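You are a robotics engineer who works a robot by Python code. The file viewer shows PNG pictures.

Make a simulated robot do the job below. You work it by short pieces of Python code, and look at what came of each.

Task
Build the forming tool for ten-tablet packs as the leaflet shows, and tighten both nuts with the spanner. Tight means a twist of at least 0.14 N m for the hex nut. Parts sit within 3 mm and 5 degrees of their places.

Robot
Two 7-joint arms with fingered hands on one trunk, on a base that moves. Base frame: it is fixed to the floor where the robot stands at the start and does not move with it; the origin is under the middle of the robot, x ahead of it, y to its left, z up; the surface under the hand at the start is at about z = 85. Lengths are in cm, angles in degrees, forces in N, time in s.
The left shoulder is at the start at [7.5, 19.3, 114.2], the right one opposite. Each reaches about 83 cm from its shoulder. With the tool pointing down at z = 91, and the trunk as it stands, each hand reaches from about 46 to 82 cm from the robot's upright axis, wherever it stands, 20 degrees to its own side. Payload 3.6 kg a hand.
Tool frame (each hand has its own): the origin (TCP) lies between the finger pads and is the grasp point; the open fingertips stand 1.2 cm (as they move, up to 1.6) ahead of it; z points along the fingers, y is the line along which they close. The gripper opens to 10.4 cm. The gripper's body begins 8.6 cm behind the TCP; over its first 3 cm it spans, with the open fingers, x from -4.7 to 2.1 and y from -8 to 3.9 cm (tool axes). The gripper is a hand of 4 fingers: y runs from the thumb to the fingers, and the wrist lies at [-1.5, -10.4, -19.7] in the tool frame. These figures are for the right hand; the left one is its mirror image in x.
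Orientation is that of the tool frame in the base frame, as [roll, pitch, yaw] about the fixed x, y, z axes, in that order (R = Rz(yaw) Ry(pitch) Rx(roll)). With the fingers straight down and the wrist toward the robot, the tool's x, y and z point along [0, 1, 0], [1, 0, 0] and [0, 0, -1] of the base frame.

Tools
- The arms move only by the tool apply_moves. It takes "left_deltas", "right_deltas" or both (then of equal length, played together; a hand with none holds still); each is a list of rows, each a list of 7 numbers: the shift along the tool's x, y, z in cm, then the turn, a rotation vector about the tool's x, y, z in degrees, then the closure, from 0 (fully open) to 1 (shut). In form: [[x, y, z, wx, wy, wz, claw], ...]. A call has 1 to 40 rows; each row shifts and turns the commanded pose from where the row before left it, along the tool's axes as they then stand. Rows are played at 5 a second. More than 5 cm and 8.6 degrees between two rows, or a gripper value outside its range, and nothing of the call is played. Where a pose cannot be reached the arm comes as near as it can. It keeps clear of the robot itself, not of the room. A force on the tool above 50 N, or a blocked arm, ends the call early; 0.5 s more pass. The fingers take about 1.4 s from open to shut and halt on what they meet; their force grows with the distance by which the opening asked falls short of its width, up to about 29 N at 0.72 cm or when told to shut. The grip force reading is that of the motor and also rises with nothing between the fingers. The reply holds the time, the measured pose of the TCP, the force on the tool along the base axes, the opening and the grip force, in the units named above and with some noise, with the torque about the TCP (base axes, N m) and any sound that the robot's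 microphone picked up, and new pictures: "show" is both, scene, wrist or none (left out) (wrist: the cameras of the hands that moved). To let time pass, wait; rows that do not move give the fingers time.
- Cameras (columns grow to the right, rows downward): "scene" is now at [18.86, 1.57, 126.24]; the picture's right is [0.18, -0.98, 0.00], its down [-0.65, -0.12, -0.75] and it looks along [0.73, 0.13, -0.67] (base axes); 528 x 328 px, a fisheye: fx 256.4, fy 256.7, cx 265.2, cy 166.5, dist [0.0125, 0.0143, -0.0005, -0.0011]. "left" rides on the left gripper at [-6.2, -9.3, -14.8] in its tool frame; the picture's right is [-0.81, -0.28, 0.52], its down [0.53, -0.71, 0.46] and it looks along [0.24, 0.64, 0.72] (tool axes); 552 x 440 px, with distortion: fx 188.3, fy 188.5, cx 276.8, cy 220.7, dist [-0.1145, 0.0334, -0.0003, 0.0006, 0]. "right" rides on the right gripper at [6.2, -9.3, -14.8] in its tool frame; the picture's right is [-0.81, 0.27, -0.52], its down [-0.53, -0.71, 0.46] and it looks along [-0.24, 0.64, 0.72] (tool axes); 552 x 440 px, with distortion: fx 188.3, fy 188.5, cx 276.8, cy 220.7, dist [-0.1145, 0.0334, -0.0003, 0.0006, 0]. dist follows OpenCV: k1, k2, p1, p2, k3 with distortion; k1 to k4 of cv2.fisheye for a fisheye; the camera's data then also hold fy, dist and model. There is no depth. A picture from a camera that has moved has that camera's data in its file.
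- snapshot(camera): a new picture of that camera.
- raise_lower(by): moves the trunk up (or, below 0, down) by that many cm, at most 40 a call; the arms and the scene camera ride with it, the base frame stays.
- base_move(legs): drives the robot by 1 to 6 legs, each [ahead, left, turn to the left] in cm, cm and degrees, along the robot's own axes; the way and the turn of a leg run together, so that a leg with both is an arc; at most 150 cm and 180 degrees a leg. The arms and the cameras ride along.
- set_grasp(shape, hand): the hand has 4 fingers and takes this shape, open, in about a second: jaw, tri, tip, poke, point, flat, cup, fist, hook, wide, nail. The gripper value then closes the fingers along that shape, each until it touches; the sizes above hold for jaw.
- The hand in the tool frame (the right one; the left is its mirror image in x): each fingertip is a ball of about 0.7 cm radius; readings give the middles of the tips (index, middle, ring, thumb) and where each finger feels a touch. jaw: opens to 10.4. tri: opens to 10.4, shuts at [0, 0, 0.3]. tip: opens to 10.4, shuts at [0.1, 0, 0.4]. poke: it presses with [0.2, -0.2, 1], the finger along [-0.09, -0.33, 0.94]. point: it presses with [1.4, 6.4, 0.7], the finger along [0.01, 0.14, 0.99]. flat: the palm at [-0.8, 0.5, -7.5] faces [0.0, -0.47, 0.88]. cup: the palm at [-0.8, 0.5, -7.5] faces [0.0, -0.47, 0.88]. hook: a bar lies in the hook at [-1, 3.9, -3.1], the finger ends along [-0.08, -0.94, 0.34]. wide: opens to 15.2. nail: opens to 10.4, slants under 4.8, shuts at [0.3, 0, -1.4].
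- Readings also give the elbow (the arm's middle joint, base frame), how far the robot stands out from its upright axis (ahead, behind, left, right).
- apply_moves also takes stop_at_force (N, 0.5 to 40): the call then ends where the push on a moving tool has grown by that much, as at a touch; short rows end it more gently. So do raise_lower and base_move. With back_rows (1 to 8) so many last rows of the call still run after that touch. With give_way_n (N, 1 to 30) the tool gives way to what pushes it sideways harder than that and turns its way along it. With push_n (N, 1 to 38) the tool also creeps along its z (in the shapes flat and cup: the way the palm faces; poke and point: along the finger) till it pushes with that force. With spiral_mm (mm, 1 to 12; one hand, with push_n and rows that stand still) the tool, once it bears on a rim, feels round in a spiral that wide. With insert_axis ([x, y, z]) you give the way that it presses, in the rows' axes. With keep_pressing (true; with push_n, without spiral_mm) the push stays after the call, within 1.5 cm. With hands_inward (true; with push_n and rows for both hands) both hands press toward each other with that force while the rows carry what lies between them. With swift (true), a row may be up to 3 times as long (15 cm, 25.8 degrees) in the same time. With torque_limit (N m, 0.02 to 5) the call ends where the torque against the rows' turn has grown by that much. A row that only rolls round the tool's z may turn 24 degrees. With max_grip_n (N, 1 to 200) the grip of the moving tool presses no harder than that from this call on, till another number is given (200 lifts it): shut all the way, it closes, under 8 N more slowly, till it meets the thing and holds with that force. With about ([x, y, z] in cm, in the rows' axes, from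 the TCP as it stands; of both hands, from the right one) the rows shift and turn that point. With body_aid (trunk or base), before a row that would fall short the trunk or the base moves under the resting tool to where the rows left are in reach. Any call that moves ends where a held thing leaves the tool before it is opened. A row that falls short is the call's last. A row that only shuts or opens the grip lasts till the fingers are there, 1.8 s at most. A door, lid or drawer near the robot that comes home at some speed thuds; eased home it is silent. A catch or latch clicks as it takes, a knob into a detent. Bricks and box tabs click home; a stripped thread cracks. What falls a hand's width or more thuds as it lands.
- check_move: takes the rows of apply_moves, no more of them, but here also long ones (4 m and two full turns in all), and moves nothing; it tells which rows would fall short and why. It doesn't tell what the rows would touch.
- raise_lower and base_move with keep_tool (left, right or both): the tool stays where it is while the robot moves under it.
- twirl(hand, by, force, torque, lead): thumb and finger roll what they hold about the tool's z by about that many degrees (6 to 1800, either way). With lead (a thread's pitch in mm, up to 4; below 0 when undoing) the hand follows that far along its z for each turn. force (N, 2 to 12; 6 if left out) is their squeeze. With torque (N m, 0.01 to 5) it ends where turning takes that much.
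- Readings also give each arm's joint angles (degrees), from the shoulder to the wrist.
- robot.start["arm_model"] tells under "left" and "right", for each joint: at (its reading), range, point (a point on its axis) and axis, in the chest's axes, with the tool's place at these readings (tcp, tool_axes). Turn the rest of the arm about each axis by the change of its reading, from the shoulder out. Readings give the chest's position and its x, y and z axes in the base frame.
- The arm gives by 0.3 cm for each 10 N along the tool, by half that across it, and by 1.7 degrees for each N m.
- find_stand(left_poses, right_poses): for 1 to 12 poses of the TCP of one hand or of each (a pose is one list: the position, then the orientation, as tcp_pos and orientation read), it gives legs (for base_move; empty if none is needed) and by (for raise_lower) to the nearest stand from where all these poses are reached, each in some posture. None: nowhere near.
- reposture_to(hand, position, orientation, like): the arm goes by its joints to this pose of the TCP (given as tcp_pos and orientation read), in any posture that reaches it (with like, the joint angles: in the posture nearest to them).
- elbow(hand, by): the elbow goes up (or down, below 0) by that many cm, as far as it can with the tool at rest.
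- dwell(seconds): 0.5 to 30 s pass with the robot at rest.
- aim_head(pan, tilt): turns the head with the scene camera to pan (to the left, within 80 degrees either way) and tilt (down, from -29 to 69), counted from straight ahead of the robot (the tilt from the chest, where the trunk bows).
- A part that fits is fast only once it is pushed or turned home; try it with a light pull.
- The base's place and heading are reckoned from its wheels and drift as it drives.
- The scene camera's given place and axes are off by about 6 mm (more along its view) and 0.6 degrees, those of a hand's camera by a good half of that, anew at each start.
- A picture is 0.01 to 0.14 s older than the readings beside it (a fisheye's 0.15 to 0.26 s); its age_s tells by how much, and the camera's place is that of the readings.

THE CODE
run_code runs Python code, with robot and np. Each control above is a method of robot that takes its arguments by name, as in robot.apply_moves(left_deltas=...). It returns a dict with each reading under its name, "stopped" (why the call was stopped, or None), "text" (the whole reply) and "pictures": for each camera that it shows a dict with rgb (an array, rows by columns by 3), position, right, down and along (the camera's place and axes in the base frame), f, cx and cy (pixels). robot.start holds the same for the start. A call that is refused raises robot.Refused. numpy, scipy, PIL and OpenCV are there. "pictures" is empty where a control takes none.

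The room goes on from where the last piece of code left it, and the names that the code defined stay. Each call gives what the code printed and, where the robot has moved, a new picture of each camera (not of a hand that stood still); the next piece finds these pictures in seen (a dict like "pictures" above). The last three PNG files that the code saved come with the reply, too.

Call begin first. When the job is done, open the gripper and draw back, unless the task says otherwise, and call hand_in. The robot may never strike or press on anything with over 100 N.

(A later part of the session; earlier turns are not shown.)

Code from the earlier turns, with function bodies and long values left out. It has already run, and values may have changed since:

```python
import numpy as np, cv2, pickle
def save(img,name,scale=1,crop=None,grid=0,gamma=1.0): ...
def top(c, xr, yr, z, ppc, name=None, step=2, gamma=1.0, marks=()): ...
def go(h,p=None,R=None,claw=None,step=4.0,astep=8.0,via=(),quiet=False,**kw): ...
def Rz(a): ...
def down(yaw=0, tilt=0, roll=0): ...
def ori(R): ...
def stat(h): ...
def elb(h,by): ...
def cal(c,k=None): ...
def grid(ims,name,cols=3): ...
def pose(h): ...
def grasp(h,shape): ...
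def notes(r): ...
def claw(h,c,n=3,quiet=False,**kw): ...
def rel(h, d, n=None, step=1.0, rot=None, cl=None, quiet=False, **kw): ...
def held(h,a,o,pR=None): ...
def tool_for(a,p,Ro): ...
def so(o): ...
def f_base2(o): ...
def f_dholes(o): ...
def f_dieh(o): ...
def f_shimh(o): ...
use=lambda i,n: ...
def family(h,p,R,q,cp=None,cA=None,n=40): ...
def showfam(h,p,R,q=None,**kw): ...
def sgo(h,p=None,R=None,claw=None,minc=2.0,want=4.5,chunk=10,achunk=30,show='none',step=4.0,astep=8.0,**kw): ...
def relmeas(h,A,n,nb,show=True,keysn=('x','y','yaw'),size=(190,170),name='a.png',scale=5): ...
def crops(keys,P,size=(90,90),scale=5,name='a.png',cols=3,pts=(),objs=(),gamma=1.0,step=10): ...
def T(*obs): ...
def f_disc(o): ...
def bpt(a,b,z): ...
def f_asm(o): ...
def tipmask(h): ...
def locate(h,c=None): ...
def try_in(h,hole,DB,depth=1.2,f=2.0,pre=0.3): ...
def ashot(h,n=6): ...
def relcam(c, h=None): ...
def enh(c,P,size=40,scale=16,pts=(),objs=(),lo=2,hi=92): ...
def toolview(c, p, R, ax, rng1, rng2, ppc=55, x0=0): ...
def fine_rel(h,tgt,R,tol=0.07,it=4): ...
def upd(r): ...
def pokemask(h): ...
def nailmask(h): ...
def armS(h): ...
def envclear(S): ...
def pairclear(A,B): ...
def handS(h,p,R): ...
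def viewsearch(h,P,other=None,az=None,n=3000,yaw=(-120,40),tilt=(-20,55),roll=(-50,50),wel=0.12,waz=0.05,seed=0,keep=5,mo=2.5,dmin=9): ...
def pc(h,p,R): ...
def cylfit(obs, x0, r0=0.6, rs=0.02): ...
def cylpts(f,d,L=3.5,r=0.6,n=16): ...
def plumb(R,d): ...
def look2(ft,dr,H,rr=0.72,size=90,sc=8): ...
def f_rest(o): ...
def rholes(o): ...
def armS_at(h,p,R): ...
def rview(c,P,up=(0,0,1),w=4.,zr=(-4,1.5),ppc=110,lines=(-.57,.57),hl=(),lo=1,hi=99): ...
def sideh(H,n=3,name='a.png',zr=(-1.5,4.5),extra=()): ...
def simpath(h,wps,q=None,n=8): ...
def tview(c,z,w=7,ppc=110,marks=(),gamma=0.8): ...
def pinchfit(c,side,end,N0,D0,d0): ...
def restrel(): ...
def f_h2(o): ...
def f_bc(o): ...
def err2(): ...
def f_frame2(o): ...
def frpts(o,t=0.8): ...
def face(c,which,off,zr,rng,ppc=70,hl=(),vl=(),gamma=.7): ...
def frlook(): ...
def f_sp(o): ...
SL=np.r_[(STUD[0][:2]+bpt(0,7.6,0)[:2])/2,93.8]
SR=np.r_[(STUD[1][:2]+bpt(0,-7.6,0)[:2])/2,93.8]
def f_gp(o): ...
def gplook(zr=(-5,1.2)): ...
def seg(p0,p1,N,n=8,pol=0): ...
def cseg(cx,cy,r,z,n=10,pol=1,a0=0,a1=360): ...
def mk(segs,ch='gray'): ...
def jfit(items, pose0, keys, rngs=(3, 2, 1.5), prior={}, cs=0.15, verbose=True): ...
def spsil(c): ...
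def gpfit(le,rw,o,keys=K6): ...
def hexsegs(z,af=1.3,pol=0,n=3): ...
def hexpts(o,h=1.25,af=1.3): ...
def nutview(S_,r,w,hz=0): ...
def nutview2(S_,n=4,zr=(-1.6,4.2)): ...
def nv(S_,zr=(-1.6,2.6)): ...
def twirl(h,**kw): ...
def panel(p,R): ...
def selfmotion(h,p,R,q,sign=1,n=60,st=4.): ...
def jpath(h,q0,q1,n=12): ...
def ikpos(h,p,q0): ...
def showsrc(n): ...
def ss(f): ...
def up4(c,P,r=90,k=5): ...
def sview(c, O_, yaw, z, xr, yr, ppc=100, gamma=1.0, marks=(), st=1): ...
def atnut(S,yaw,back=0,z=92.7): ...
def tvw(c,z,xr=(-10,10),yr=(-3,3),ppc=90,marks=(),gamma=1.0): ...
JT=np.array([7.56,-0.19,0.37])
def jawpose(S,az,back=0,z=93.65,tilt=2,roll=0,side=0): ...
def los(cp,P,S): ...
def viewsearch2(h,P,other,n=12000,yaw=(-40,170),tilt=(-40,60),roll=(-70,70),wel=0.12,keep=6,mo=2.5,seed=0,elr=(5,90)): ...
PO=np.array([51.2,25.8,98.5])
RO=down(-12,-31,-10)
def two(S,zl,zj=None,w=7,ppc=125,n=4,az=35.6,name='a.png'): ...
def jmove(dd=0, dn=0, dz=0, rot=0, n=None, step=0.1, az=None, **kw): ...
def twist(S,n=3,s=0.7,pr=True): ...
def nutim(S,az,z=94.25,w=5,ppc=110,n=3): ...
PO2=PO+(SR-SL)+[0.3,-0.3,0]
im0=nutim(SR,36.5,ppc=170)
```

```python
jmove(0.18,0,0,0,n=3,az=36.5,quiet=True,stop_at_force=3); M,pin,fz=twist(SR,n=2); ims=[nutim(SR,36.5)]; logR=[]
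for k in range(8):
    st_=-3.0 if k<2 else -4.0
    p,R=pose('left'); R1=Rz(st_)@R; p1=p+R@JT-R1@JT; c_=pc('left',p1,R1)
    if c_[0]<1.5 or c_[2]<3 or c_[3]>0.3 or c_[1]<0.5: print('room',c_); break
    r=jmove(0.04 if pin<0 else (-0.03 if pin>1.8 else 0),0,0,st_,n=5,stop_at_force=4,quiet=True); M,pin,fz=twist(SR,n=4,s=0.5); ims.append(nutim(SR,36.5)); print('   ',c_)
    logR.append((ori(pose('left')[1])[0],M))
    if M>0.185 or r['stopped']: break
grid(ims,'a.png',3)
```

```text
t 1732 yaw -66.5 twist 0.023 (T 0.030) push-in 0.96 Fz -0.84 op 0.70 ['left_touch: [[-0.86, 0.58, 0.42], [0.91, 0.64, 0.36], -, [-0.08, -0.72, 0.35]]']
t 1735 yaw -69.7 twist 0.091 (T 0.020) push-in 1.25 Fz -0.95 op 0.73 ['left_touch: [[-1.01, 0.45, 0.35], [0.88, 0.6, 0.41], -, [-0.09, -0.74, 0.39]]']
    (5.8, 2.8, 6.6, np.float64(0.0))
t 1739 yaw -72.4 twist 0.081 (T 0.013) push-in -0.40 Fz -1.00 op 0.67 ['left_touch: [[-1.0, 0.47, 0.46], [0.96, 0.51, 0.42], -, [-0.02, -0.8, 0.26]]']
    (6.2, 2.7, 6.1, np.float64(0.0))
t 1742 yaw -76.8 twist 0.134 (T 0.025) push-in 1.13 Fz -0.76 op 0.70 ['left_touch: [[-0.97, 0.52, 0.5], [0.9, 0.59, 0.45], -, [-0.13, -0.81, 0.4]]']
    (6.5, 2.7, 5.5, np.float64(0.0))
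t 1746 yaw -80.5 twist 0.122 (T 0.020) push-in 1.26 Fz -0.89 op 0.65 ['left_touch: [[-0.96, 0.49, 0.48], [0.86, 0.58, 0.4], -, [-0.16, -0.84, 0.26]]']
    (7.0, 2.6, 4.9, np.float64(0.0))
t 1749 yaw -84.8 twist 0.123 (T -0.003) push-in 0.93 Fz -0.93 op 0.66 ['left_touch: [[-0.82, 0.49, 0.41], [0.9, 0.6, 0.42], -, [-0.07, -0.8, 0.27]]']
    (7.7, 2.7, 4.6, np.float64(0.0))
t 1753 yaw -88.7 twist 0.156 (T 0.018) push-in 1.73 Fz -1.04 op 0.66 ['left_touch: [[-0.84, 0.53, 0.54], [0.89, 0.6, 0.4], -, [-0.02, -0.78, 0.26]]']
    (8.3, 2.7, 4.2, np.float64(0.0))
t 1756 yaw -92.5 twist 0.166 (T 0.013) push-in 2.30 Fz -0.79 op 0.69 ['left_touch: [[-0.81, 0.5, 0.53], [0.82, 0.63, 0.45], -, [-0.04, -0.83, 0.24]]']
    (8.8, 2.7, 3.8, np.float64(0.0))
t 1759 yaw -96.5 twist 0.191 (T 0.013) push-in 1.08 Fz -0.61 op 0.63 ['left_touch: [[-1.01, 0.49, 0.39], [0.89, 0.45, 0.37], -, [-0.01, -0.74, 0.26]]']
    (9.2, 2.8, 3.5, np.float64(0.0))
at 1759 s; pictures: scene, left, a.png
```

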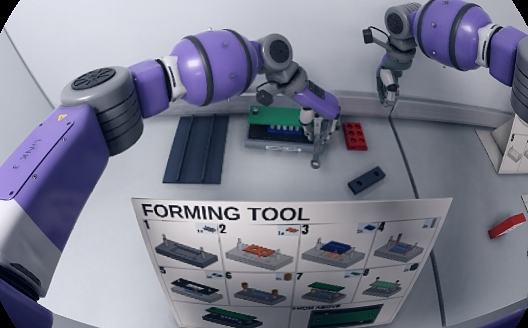

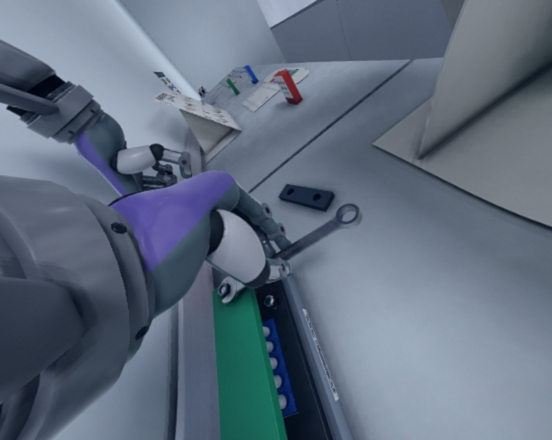

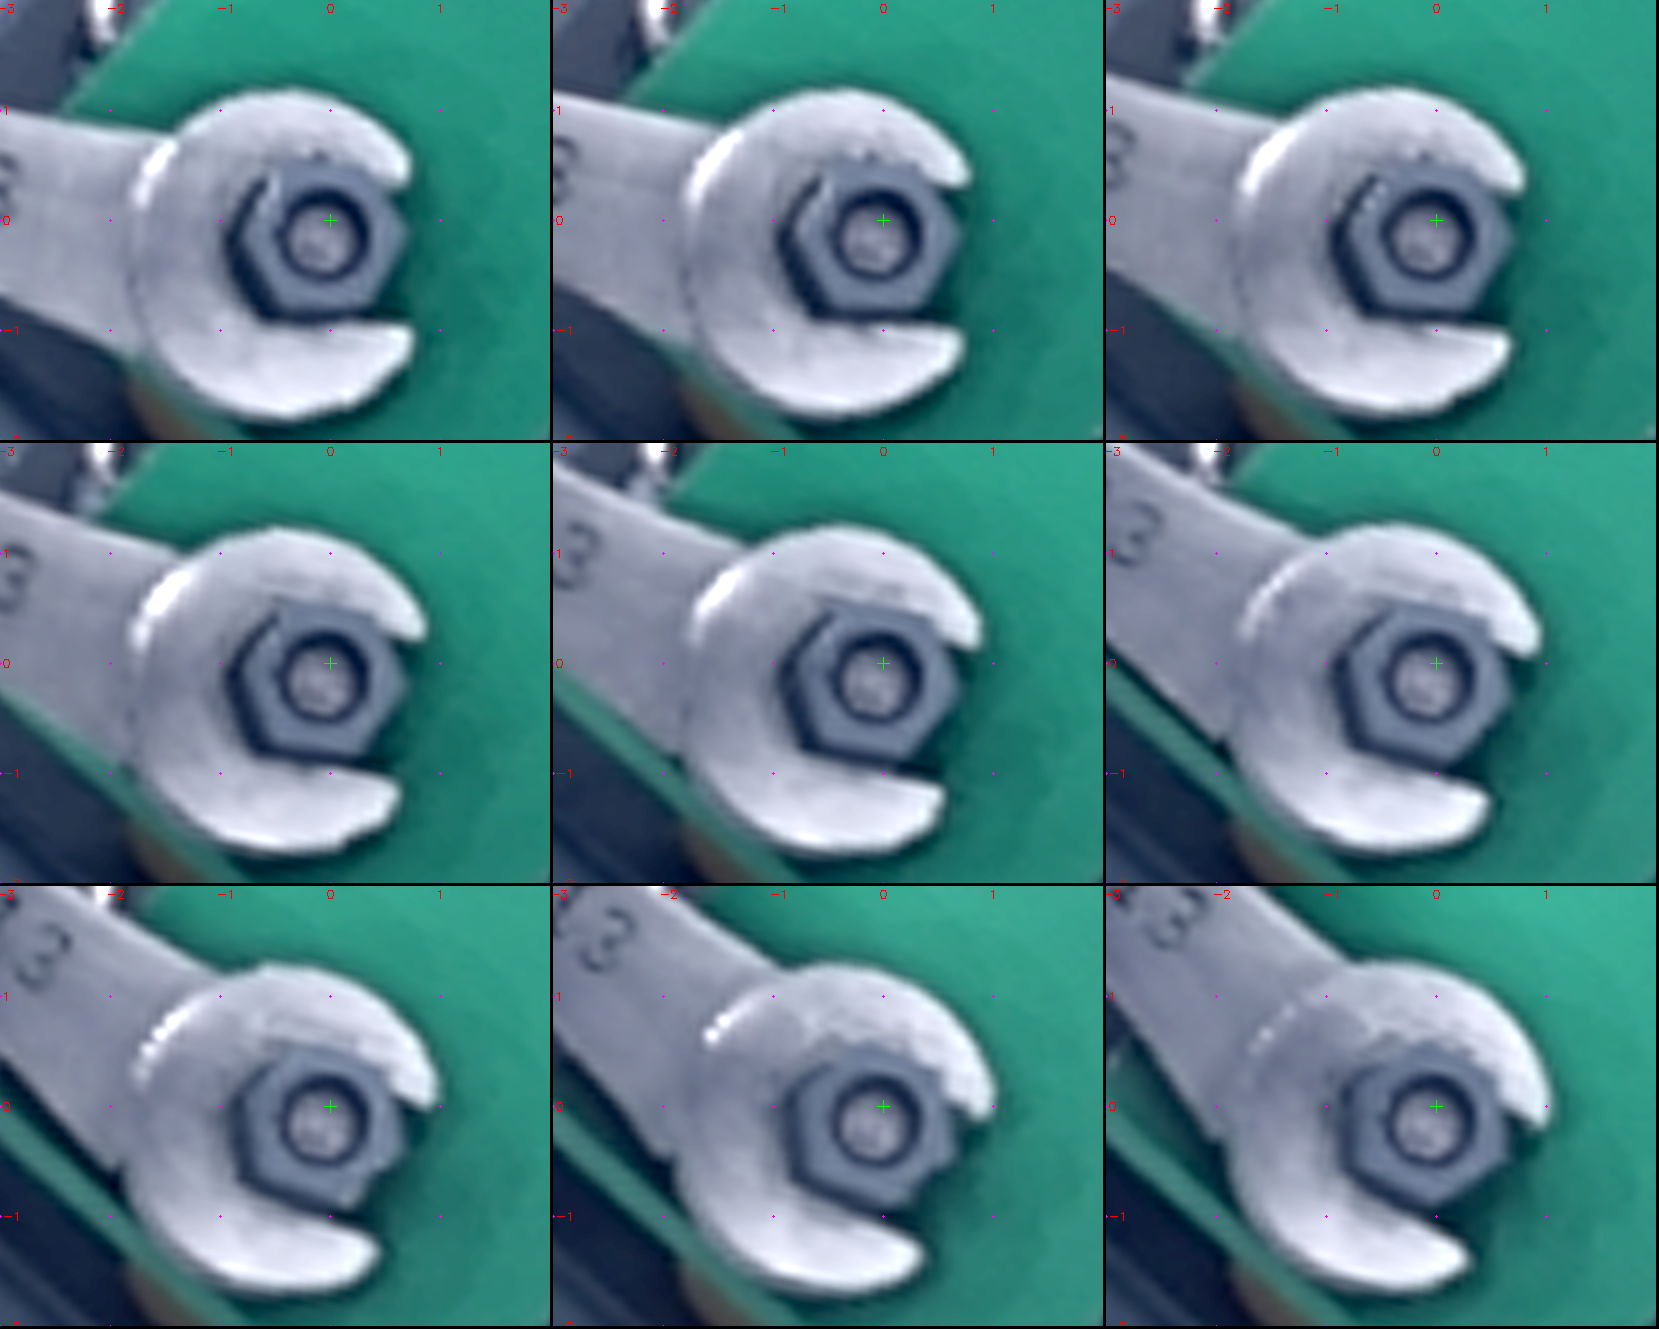

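```python
M,pin,fz=twist(SR,n=6,s=0.5)
p,R=pose('left'); R1=Rz(-5)@R; c_=pc('left',p+R@JT-R1@JT,R1); print(c_)
if M<0.195 and c_[2]>2.5:
    r=jmove(0,0,0,-5,n=6,stop_at_force=4,quiet=True); M,pin,fz=twist(SR,n=8,s=0.5)
MR=M; stat('left')
for k in range(5):
    r=jmove(0,0,0,1.3,n=3,quiet=True); M,pin,fz=twist(SR,n=3,s=0.5)
    if M<0.045: break
l_,r_=two(SR,94.25,w=5,ppc=150,az=0)
```

```text
t 1762 yaw -96.6 twist 0.179 (T 0.033) push-in 1.33 Fz -0.82 op 0.70 ['left_touch: [[-0.93, 0.5, 0.37], [0.93, 0.52, 0.38], -, [-0.08, -0.8, 0.28]]']
(9.8, 2.8, 3.1, np.float64(0.0))
t 1768 yaw -101.7 twist 0.209 (T 0.029) push-in -0.54 Fz -0.49 op 0.69 ['left_touch: [[-0.93, 0.55, 0.43], [0.95, 0.54, 0.4], -, [-0.12, -0.8, 0.36]]']
left q [ 95.   6. -93.  55. 120. -58. -67.] clear 3.3 el [ 27.2  58.6 118.8]
t 1770 yaw -100.4 twist 0.040 (T 0.010) push-in -1.61 Fz -0.57 op 0.70 ['left_touch: [[-0.91, 0.4, 0.43], [0.82, 0.54, 0.43], -, [-0.09, -0.86, 0.39]]']
at 1771 s; pictures: scene, left, a.png
```

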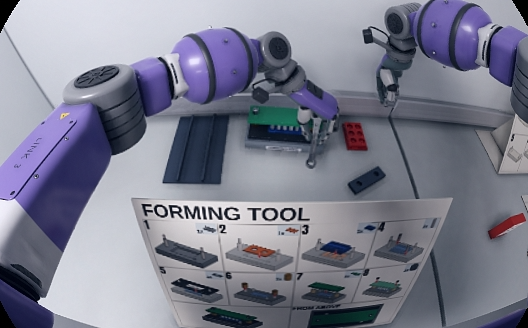

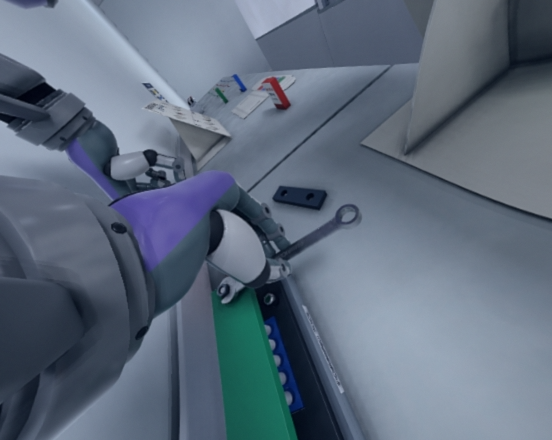

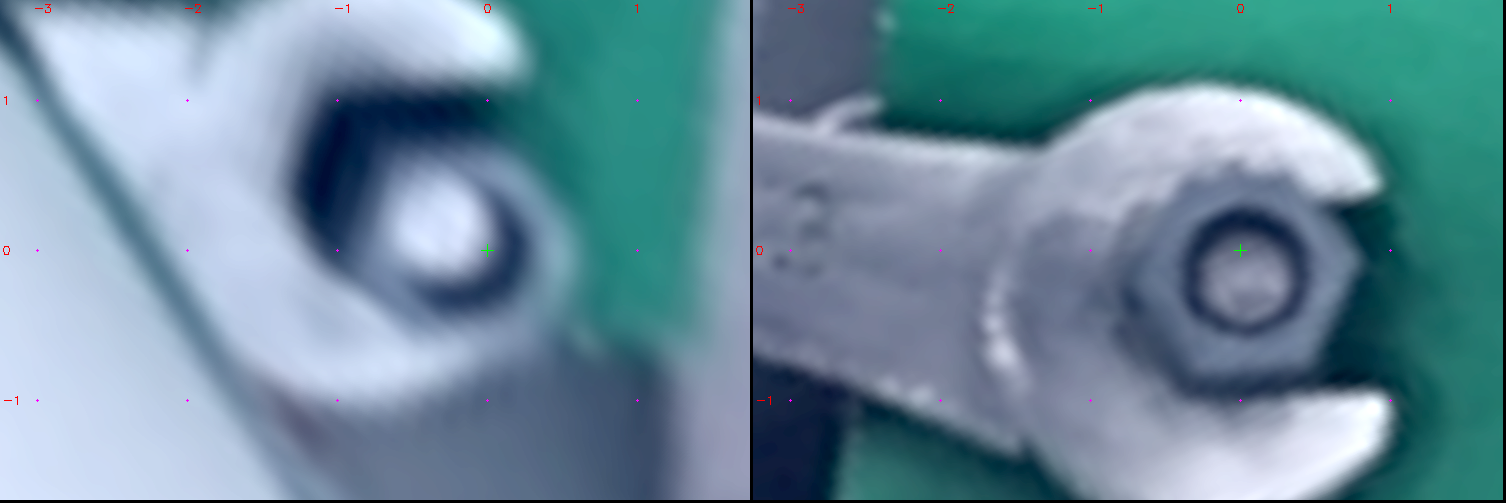

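```python
r=jmove(0,0,0,0.4,n=2,quiet=True)
r=jmove(-0.5,0,0,0,step=0.08,az=2.5,stop_at_force=6,quiet=True); twist(SR,n=1)
r=jmove(-1.6,0,0,0,step=0.12,az=2.5,stop_at_force=4,quiet=True); twist(SR,n=1)
im0=nutim(SR,0,w=6,ppc=140)
r=rel('left',[0,0,3],step=0.5,stop_at_force=4); stat('left')
grid([im0,nutim(SR,0,w=6,ppc=140)],'a.png',2)
```

```text
t 1774 yaw -99.9 twist 0.013 (T -0.010) push-in -0.81 Fz -0.93 op 0.70 ['left_touch: [[-0.98, 0.4, 0.37], [0.87, 0.51, 0.36], -, [-0.04, -0.9, 0.35]]']
t 1778 yaw -99.9 twist 0.003 (T 0.000) push-in -0.13 Fz -0.89 op 0.62 ['left_touch: [[-0.91, 0.34, 0.39], [0.77, 0.49, 0.39], -, [-0.08, -0.91, 0.31]]']
t 1779.7 left p [41.43 27.81 97.29] ytr [-99.9   3.4  -0. ] F [-0.6  0.8 -1.2] T [ 0.01  0.01 -0.01] op 0.62 gf 10.0 clr 5.3  ['left_touch: [[-0.98, 0.36, 0.44], [0.78, 0.54, 0.59], -, [-0.07, -0.92, 0.32]]']
left q [ 99.  11. -93.  68. 116. -55. -56.] clear 5.3 el [ 27.   61.3 120.8]
at 1780 s; pictures: scene, left, a.png
```

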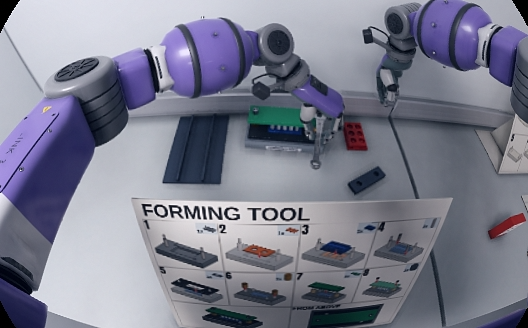

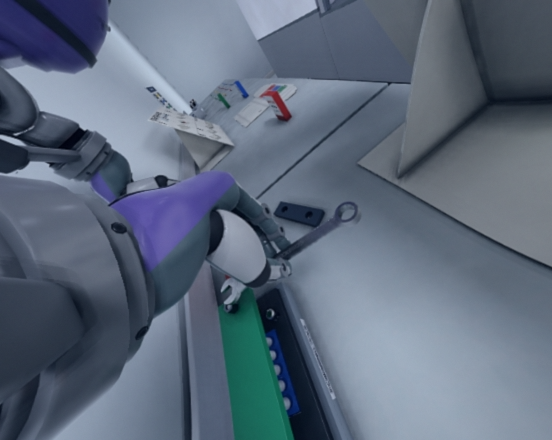

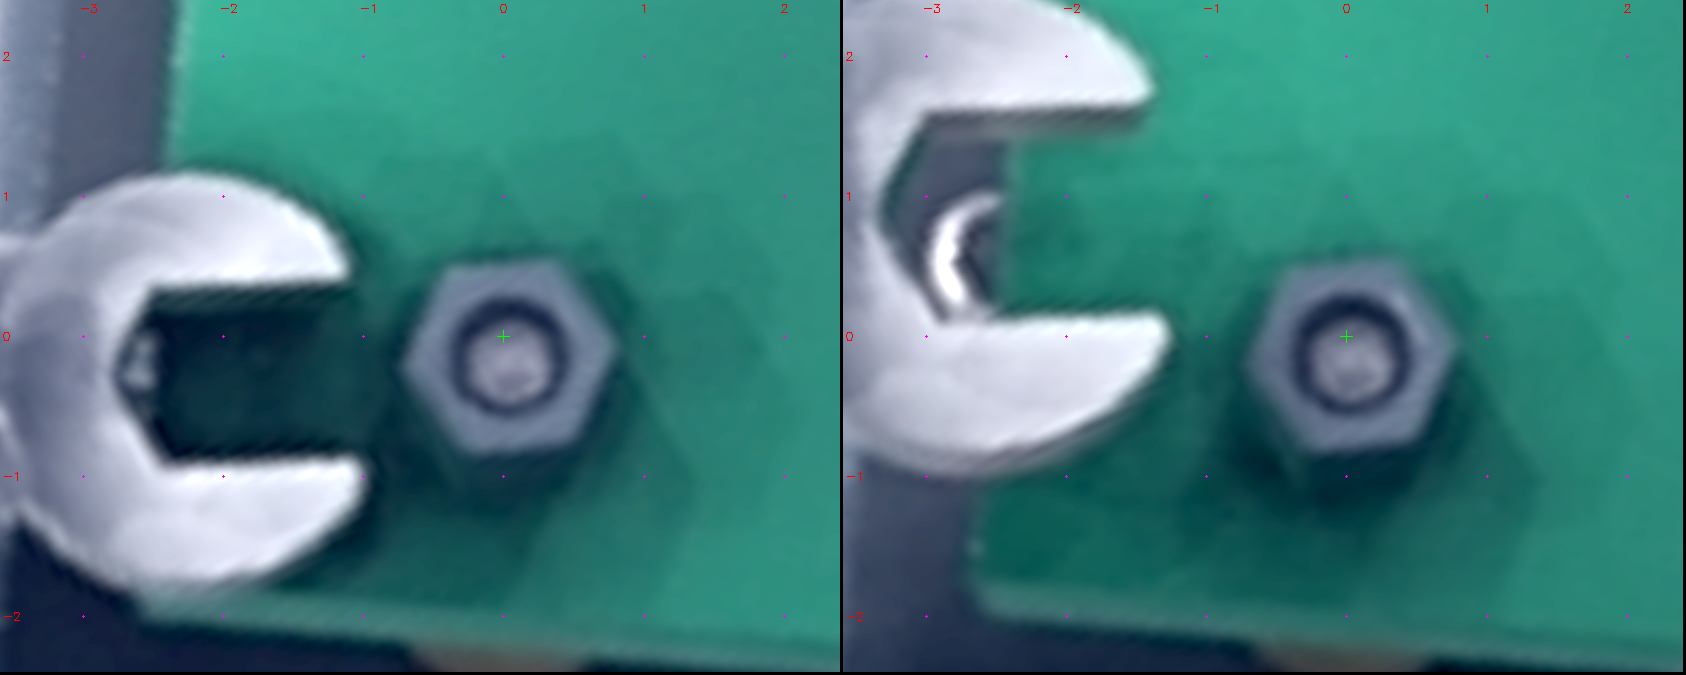

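```python
sgo('left',(42.5,33,98),down(-80,3.5),step=2,astep=4)
pb,Rb=jawpose(SL,47,2.4,96.0,3.5)
simpath('left',[(pb,Rb),jawpose(SL,47,0,93.9,3.5)],n=4)
sgo('left',pb,Rb,step=2,astep=4)
print(pc('right',PO+[0.3,-1.2,0],RO))
if pc('right',PO+[0.3,-1.2,0],RO)[0]>2.5: sgo('right',PO+[0.3,-1.2,0],RO)
l_,r_=two(SL,94.25,96.0,az=47)
```

```text
left at [42.5  33.01 97.93] [-80.    3.9  -0. ] q [ 105.   23. -102.   85.  108.  -39.  -30.] clear 9.8 op 0.65 F [-0.1  0.9 -0.8]
   [44.8 35.7 96.4] [-55.   3.  -0.] q [ 114.   24. -117.   92.   79.  -26.   21.] clr 10.5 err 0.01 min|q6| 26 el [ 26.  69. 127.]
   [46.4 37.4 94.3] [-55.   3.  -0.] q [ 111.   25. -117.   87.   85.  -24.   12.] clr 10.4 err 0.02 min|q6| 24 el [ 26.  69. 126.]
left at [44.99 35.67 96.6 ] [-54.9   3.4  -0.2] q [ 113.   24. -116.   92.   79.  -26.   21.] clear 10.6 op 0.62 F [-0.5 -0.4 -1.5]
(3.5, 2.2, 9.5, np.float64(0.01))
t 1785.1 right p [50.83 17.25 98.38] ytr [-11.8 -31.   -9.5] F [-0.2 -0.8  0. ] T [ 0.    0.03 -0.02] op 2.83 gf 0.0 clr 9.9 STOP: stopped in row 1 (left hand): the held thing left the tool; the commanded pose is now the measured one ['stopped in row 1 (left hand): the held thing left the tool; the commanded pose is now the measured one']
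right q [ 115.   25. -119.   56.  100.  -73.   36.] clear 9.9 el [ 26.1   8.7 128.2]
Traceback (most recent call last):
  File "code280", line 6, in <module>
    if pc('right',PO+[0.3,-1.2,0],RO)[0]>2.5: sgo('right',PO+[0.3,-1.2,0],RO)
                                              ~~~^^^^^^^^^^^^^^^^^^^^^^^^^^^^
RuntimeError: stopped: stopped in row 1 (left hand): the held thing left the tool; the commanded pose is now the measured one
at 1785 s; pictures: scene, right, left
```

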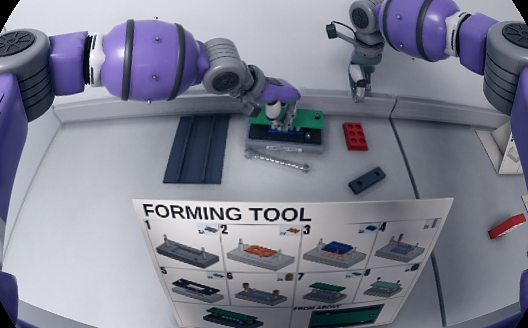

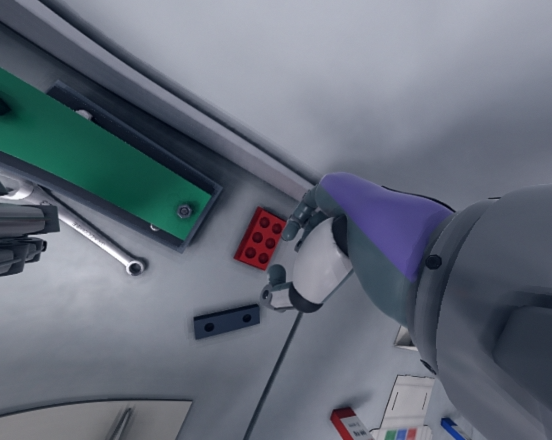

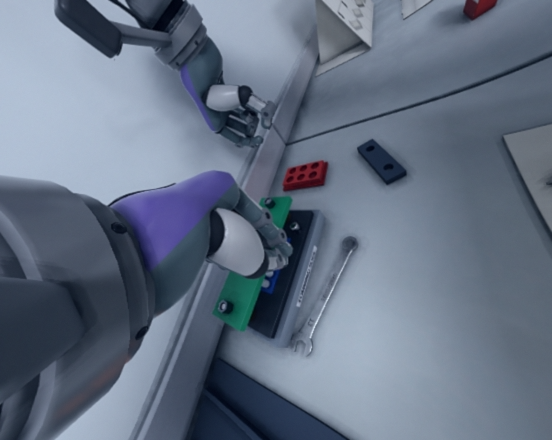

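```python
r=upd(robot.dwell(seconds=.6)); print(r['left_opening'],r['left_fingertips'],notes(r))
claw('left',0.74)
l_=ashot('left',4); r_=ashot('right',4)
grid([top(cal(c),(34,60),(18,50),85.6,30) for c in (l_,r_)],'a.png',2)
```

```text
0.0 [[-0.8, 0.18, 0.35], [0.86, 0.14, 0.27], [2.52, -0.51, -6.48], [-0.06, -0.42, 0.15]] ['left_mean force: [-0.04, 0.02, 0.41]', 'right_mean force: [0.12, 0.05, -0.29]']
left claw 0.74 op 2.7 gf 0.1 tips [[-0.93, 2.08, 0.33], [0.88, 2.14, 0.4], [2.54, -0.64, -5.64], [-0.11, -2.05, 0.32]] F [-0.  -0.3  0.1] ['left_mean force: [-0.04, 0.14, -0.09]', 'right_mean force: [-0.1, 0.18, 0.06]']
at 1787 s; pictures: scene, left, a.png
```

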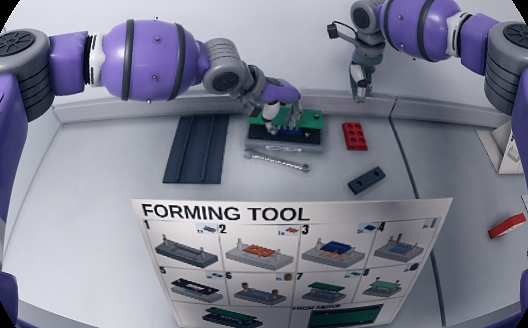

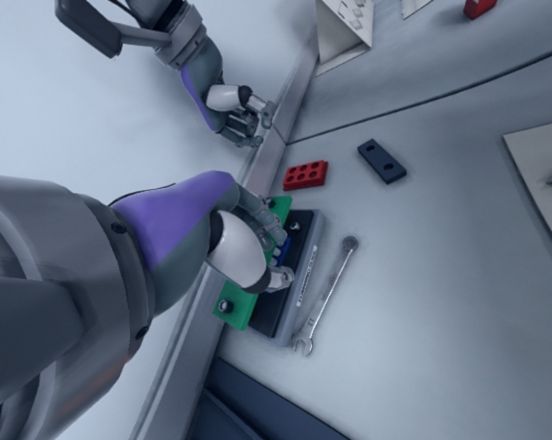

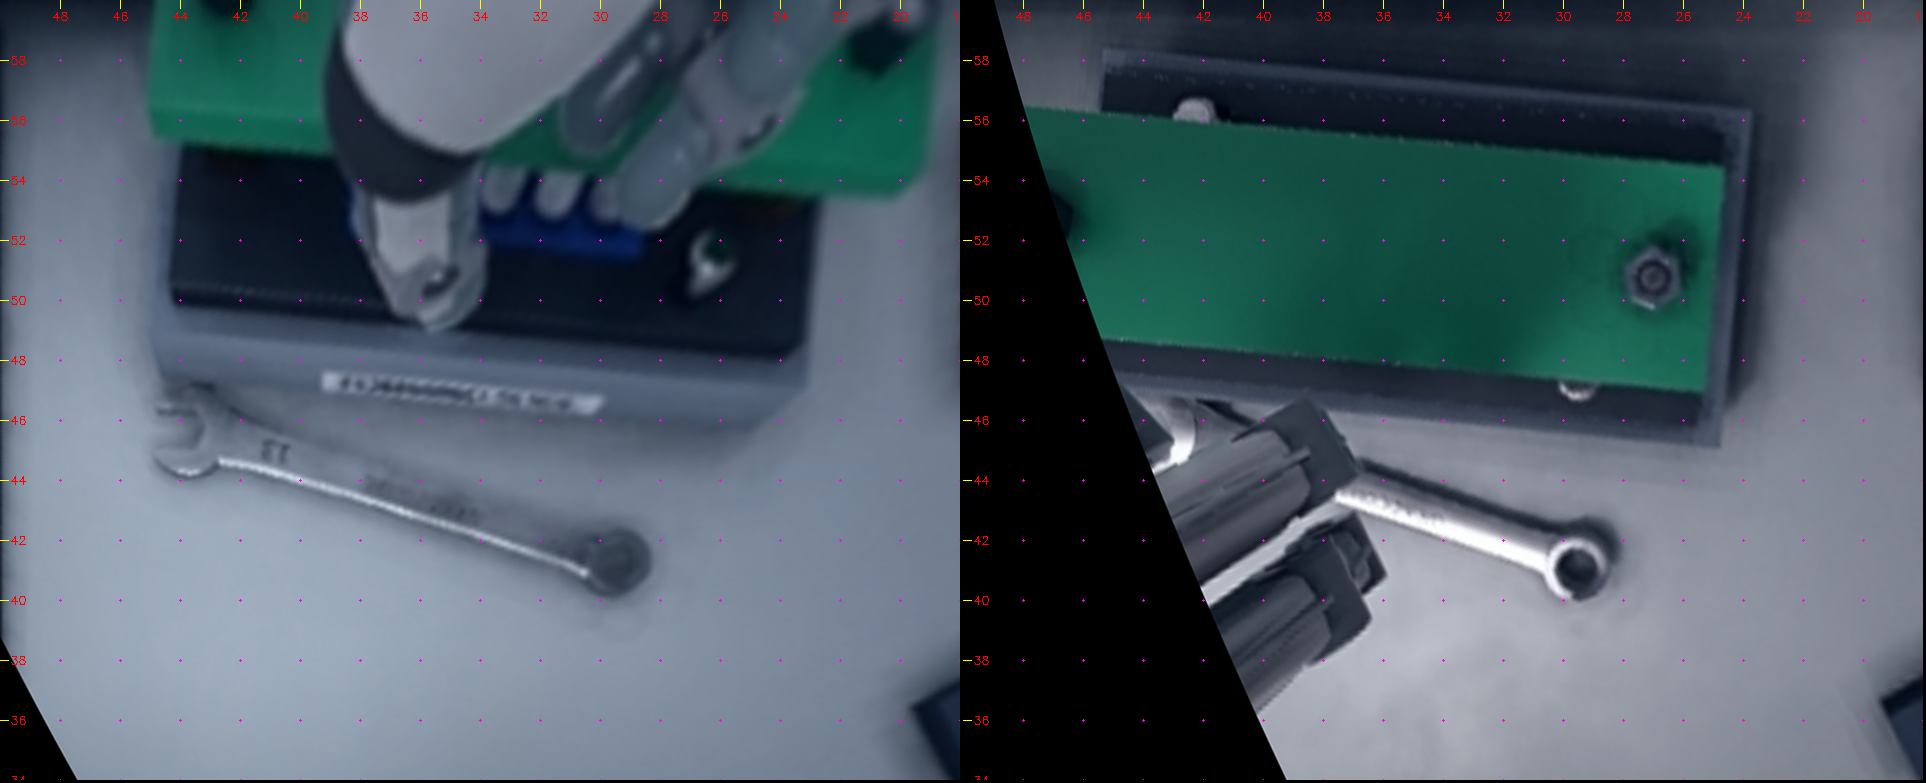

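```python
sgo('right',PO2,RO)
sgo('left',(43,36,101),down(-75,0))
grasp('left','tip'); claw('left',0.97,n=6,max_grip_n=3)
sgo('left',(45,36,97),down(-85,0)); upd(robot.dwell(seconds=.5)); l_=ashot('left',4)
RG3=np.array([41.25,29.5,85]); Y3=73.5
save(sview(l_,RG3,Y3,85.72,(-2,18),(-5,3),90),'a.png')
X3=Rz(Y3)[:,0]; N3=Rz(Y3)[:,1]; J3=RG3+14.7*X3
def arc(a,x=2.8,off=-1.9): return J3+Rz(a)@((x-14.7)*X3+off*N3)
for a in (0,-14,-28):
    P=arc(a); P[2]=86.3; print(P,pc('left',P,down(-103)))
Gx=J3+Rz(-28)@(-6.9*X3); print(Gx,pc('left',np.r_[Gx[:2],84.4],down(Y3-28-90,4)))
simpath('left',[(np.r_[arc(0)[:2],92],down(-103)),(np.r_[arc(0)[:2],86.3],down(-103)),(np.r_[arc(-28)[:2],86.3],down(-103)),(np.r_[Gx[:2],92],down(-60,4)),(np.r_[Gx[:2],84.4],down(-44.5,4))],n=4)
```

```text
right at [50.32 10.41 98.51] [-11.9 -31.   -9.8] q [ 116.   32. -120.   56.  100.  -72.   30.] clear 10.8 op 2.83 F [ 0.3 -0.7 -1.1]
left at [ 43.03  36.2  101.08] [-75.2   0.2   0. ] q [ 112.   26. -105.   88.  108.  -41.  -22.] clear 12.4 op 2.71 F [0.8 0.2 0.1]
left claw 0.97 op 0.22 gf 0.2 tips [[-0.13, 0.94, 0.4], [0.88, -0.44, -4.63], [2.49, -0.58, -5.48], [0.02, -1.02, 0.28]] F [ 0.6  0.4 -0.3] ['left_mean force: [-0.04, 0.11, -0.06]', 'right_mean force: [0.02, -0.07, -0.12]']
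left at [44.9  35.96 96.84] [-84.9  -0.3   0. ] q [ 104.   21. -101.   74.  115.  -47.  -45.] clear 9.0 op 0.24 F [ 0.3 -0.3 -0.3]
[43.87 31.65 86.3 ] (14.7, -5.2, 0.3, np.float64(0.01))
[41.02 32.38 86.3 ] (16.3, -5.2, 2.2, np.float64(0.0))
[38.44 33.78 86.3 ] (18.6, -5.2, 4.2, np.float64(0.0))
[40.59 38.67 85.  ] (23.9, -7.1, 3.7, np.float64(0.01))
   [43.9 31.6 92. ] [-103.   -0.    0.] q [ 96.   9. -97.  56. 120. -58. -70.] clr 3.7 err 0.00 min|q6| 50 el [ 27.  60. 119.]
   [43.9 31.6 86.3] [-103.   -0.    0.] q [ 89.   5. -97.  46. 120. -57. -77.] clr 0.3 err 0.00 min|q6| 57 el [ 26.  58. 116.]
   [38.4 33.8 86.3] [-103.   -0.    0.] q [  91.   17. -102.   72.  115.  -48.  -65.] clr 1.3 err 0.00 min|q6| 48 el [ 25.  65. 117.]
   [40.6 38.7 92. ] [-60.   4.   0.] q [ 111.   30. -122.  100.   69.  -19.   24.] clr 6.6 err 0.02 min|q6| 19 el [ 24.  72. 126.]
   [40.6 38.7 84.4] [-44.   4.   0.] q [  90.   31. -108.   96.   35.  -32.   51.] clr 3.3 err 0.00 min|q6| 23 el [ 23.  72. 116.]
at 1797 s; pictures: scene, right, left, a.png
```

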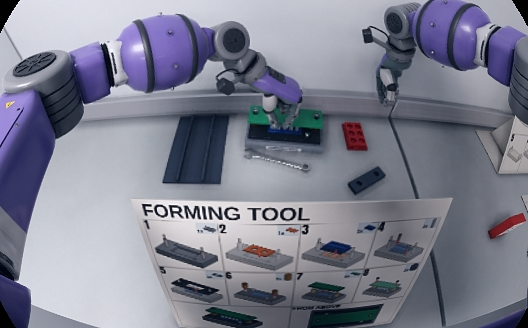

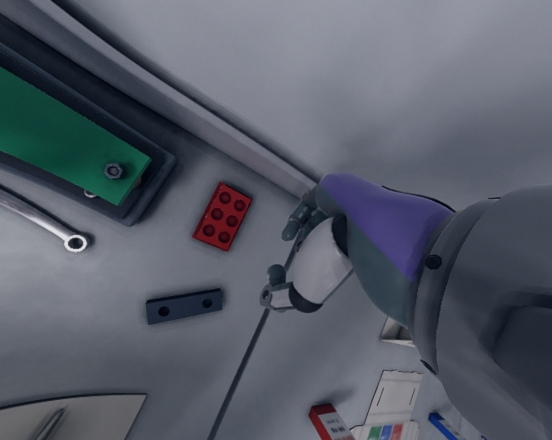

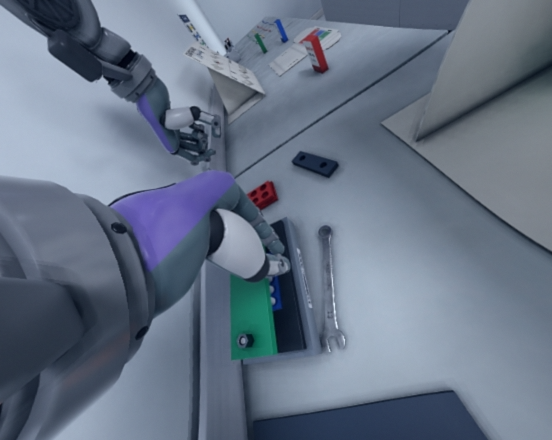

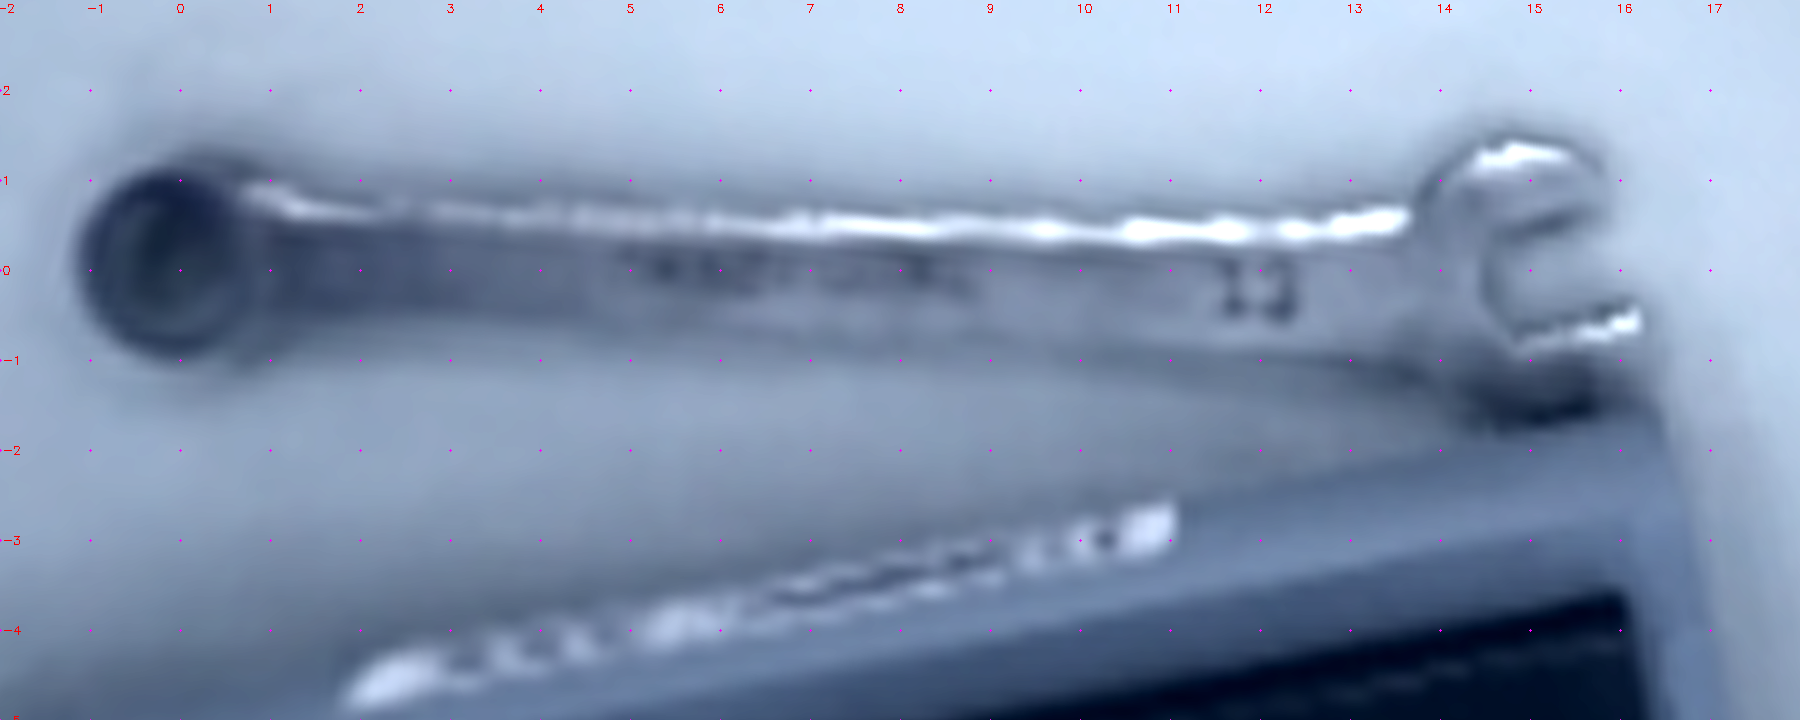

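```python
Y3=72.2; RG3=RG3+0.1*N3; X3=Rz(Y3)[:,0]; N3=Rz(Y3)[:,1]; J3=RG3+14.7*X3
sgo('left',(47,48,100),down(-65,10,8)); sgo('left',(50,58,99),down(-55,22,15))
wps=[((47,14,101),down(25,-10,-5)),((44,24,99),down(65)),(np.r_[arc(0)[:2],92],down(78)),(np.r_[arc(0)[:2],86.3],down(78)),(np.r_[arc(-14)[:2],86.3],down(64)),(np.r_[arc(-28)[:2],86.3],down(50))]
simpath('right',wps,n=4); print(pc('right',*wps[3]))
```

```text
left at [ 46.94  47.99 100.06] [-64.8   9.8   8. ] q [ 110.   46. -107.   96.  101.  -27.  -26.] clear 13.2 op 0.24 F [ 1.1 -0.9  0.7]
left at [50.21 58.01 98.95] [-55.1  22.2  14.9] q [  99.   60. -101.   96.  105.  -12.  -40.] clear 14.2 op 0.24 F [-0.3  0.8  0.6]
   [ 47  14 101] [ 25. -10.  -5.] q [ 125.   54. -120.   96.   84.  -48.   19.] clr 12.1 err 0.01 min|q6| 48 el [ 17.  -4. 130.]
   [44 24 99] [65. -0.  0.] q [ 113.   52. -109.   95.  111.  -41.  -32.] clr 11.4 err 0.01 min|q6| 40 el [ 19.  -3. 126.]
   [43.8 31.6 92. ] [78. -0.  0.] q [ 102.   38. -107.   85.  114.  -39.  -46.] clr 7.3 err 0.00 min|q6| 39 el [ 23.   3. 122.]
   [43.8 31.6 86.3] [78. -0.  0.] q [  95.   35. -106.   79.  115.  -36.  -52.] clr 4.6 err 0.03 min|q6| 36 el [ 23.   4. 119.]
   [41.  32.4 86.3] [64. -0.  0.] q [ 106.   36. -125.   94.   91.  -17.   -8.] clr 5.3 err 0.01 min|q6| 17 el [ 24.   3. 123.]
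   [38.4 33.9 86.3] [50. -0.  0.] q [  98.   39. -115.  105.   46.  -30.   41.] clr 2.4 err 0.01 min|q6| 15 el [ 22.   2. 120.]
(18.4, -5.2, 4.4, np.float64(0.0))
at 1800 s; pictures: scene, left
```

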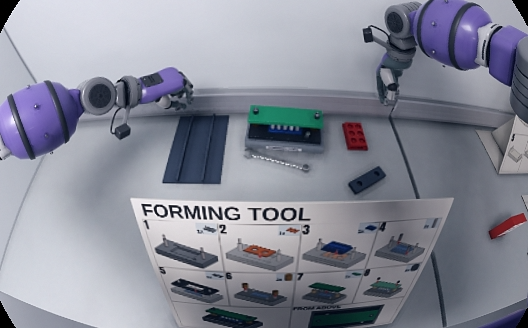

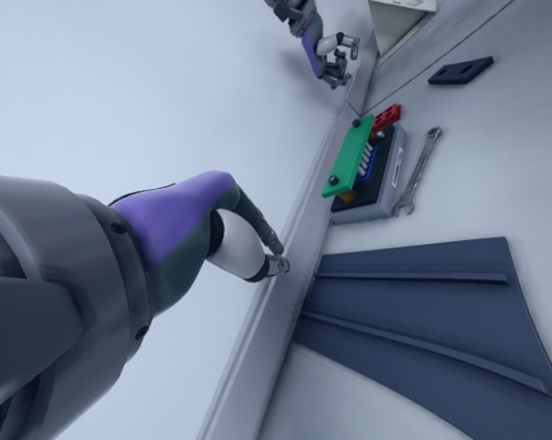

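```python
for ro in (10,-10): print(ro,down(84,0,ro)[:,2].round(2))
ro=10 if down(84,0,10)[0,2]>0 else -10
RP=down(84,0,ro)
sgo('right',*wps[0]); grasp('right','tip'); claw('right',0.97,n=6,max_grip_n=3)
sgo('right',(44,24,99),down(65)); elb('right',3)
A0=np.r_[arc(0,off=-1.85)[:2],85.0]
sgo('right',A0+[0,0,7.5]-RP@np.array([0,0,0.4]),RP)
simpath('right',[(A0+[0,0,1.3],RP),(np.r_[arc(-28)[:2],86.3],down(75,0,0))],n=4)
upd(robot.dwell(seconds=.5)); r_=ashot('right',3)
save(top(cal(r_),(36,52),(24,48),85.6,45,marks=[A0]),'a.png')
```

```text
10 [-0.17  0.02 -0.98]
-10 [ 0.17 -0.02 -0.98]
right at [ 46.9   14.09 101.09] [25.2 -9.8 -4.9] q [ 123.   54. -118.   96.   84.  -49.   19.] clear 14.4 op 2.83 F [-0.6  0.4 -0.4]
right claw 0.97 op 0.96 gf 0.1 tips [[0.05, 0.95, 0.34], [-0.96, -0.41, -4.65], [-2.54, -0.66, -5.48], [-0.01, -1.72, 0.3]] F [ 0.3 -0.2  0.8] ['left_mean force: [0.0, -0.02, 0.01]', 'right_mean force: [0.0, 0.01, -0.03]']
right at [44.17 23.69 98.91] [65.1  0.5 -0.2] q [ 111.   52. -108.   94.  111.  -41.  -34.] clear 11.3 op 0.28 F [-0.3 -0.7  1.2]
right q [ 119.   50. -120.   94.  120.  -35.  -38.] clear 12.2 el [ 19.3  -2.5 129. ]
right at [43.75 31.73 92.8 ] [84.1 -0.2 -9.8] q [ 111.   38. -119.   92.  115.  -28.  -50.] clear 9.0 op 0.28 F [-0.8  0.1  0.1]
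   [43.8 31.6 86.3] [ 84.  -0. -10.] q [ 102.   35. -118.   85.  115.  -23.  -57.] clr 6.4 err 0.00 min|q6| 23 el [ 24.   4. 122.]
   [38.4 33.9 86.3] [75. -0.  0.] q [ 109.   33. -129.   95.  112.  -16.  -33.] clr 6.0 err 0.00 min|q6| 16 el [ 25.   5. 124.]
at 1814 s; pictures: scene, right, a.png
```

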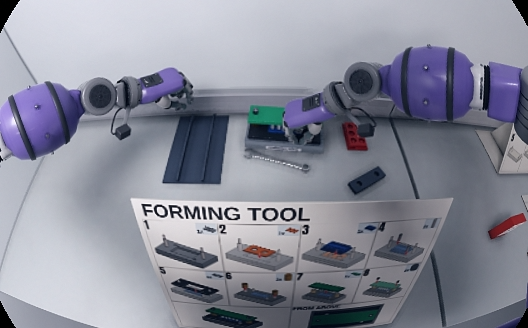

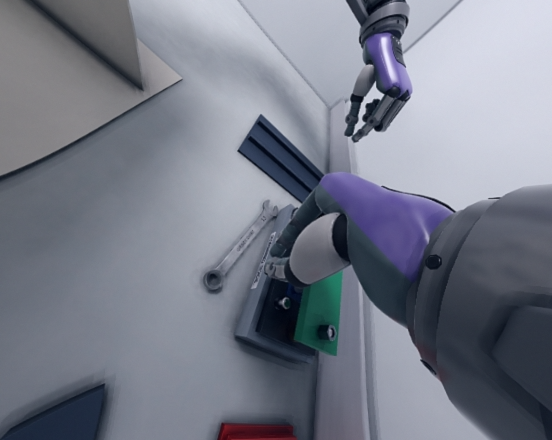

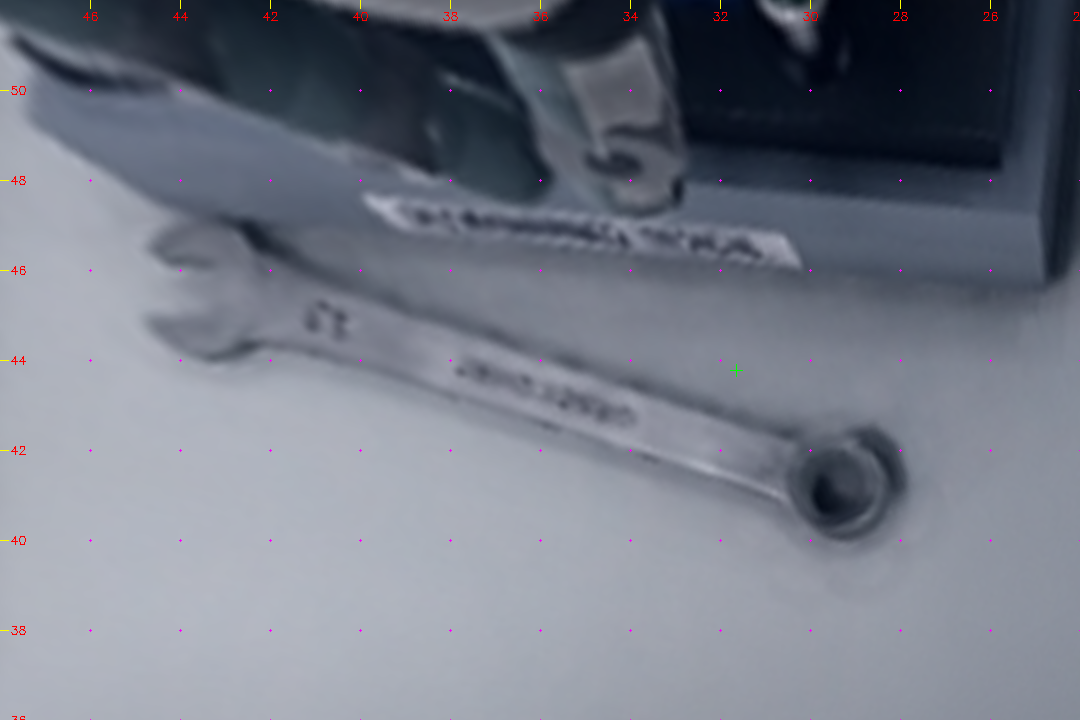

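```python
r=rel('right',[0.1,-0.2,-5.6],step=0.5,stop_at_force=3)
if not r['stopped']:
    r=rel('right',[0,0,-1.3],step=0.1,stop_at_force=3)
    zt=pose('right')[0][2]; print(zt)
    if zt<86.5:
        rel('right',[0,0,0.2],n=2,quiet=True); ims=[]
        for a,y_,ro_ in ((-10,81,-7),(-20,78,-3)):
            P=np.r_[arc(a,off=-1.6)[:2],zt+0.18]
            r=go('right',P,down(y_,0,ro_),step=0.25,astep=1,stop_at_force=4)
            upd(robot.dwell(seconds=.4)); ims.append(top(cal(ashot('right',2)),(32,50),(24,48),85.6,38))
            if r['stopped']: break
        grid(ims,'a.png',2)
```

```text
t 1816.8 right p [43.75 31.5  87.22] ytr [84.  -0.  -9.8] F [-0.2  0.2  0.2] T [-0.05 -0.03 -0.02] op 0.28 gf 0.2 clr 6.6  []
t 1820.0 right p [43.68 31.47 86.3 ] ytr [83.9 -0.1 -9.7] F [-1.   0.3  0.6] T [-0.    0.01 -0.02] op 0.42 gf 0.0 clr 6.3 STOP: stopped in row 13 (right hand): the force on the tool changed by as much as was asked; the commanded pose now lies on the row's line, as far along as the tool got ["stopped in row 13 (right hand): the force on the tool changed by as much as was asked; the commanded pose now lies on the row's line, as far along as the tool got"]
86.29774949237554
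t 1823.1 right p [41.46 32.2  86.56] ytr [81.4  0.  -7.3] F [-0.3  0.3  0.5] T [-0.01  0.02  0.  ] op 0.27 gf 0.1 clr 5.9  ['right_touch: [[0.56, 0.88, 0.89], -, -, -]']
Traceback (most recent call last):
  File "code285", line 10, in <module>
    upd(robot.dwell(seconds=.4)); ims.append(top(cal(ashot('right',2)),(32,50),(24,48),85.6,38))
        ~~~~~~~~~~~^^^^^^^^^^^^
Refused: 0.4 is not a number from 0.5 to 30
at 1823 s; pictures: scene, right
```

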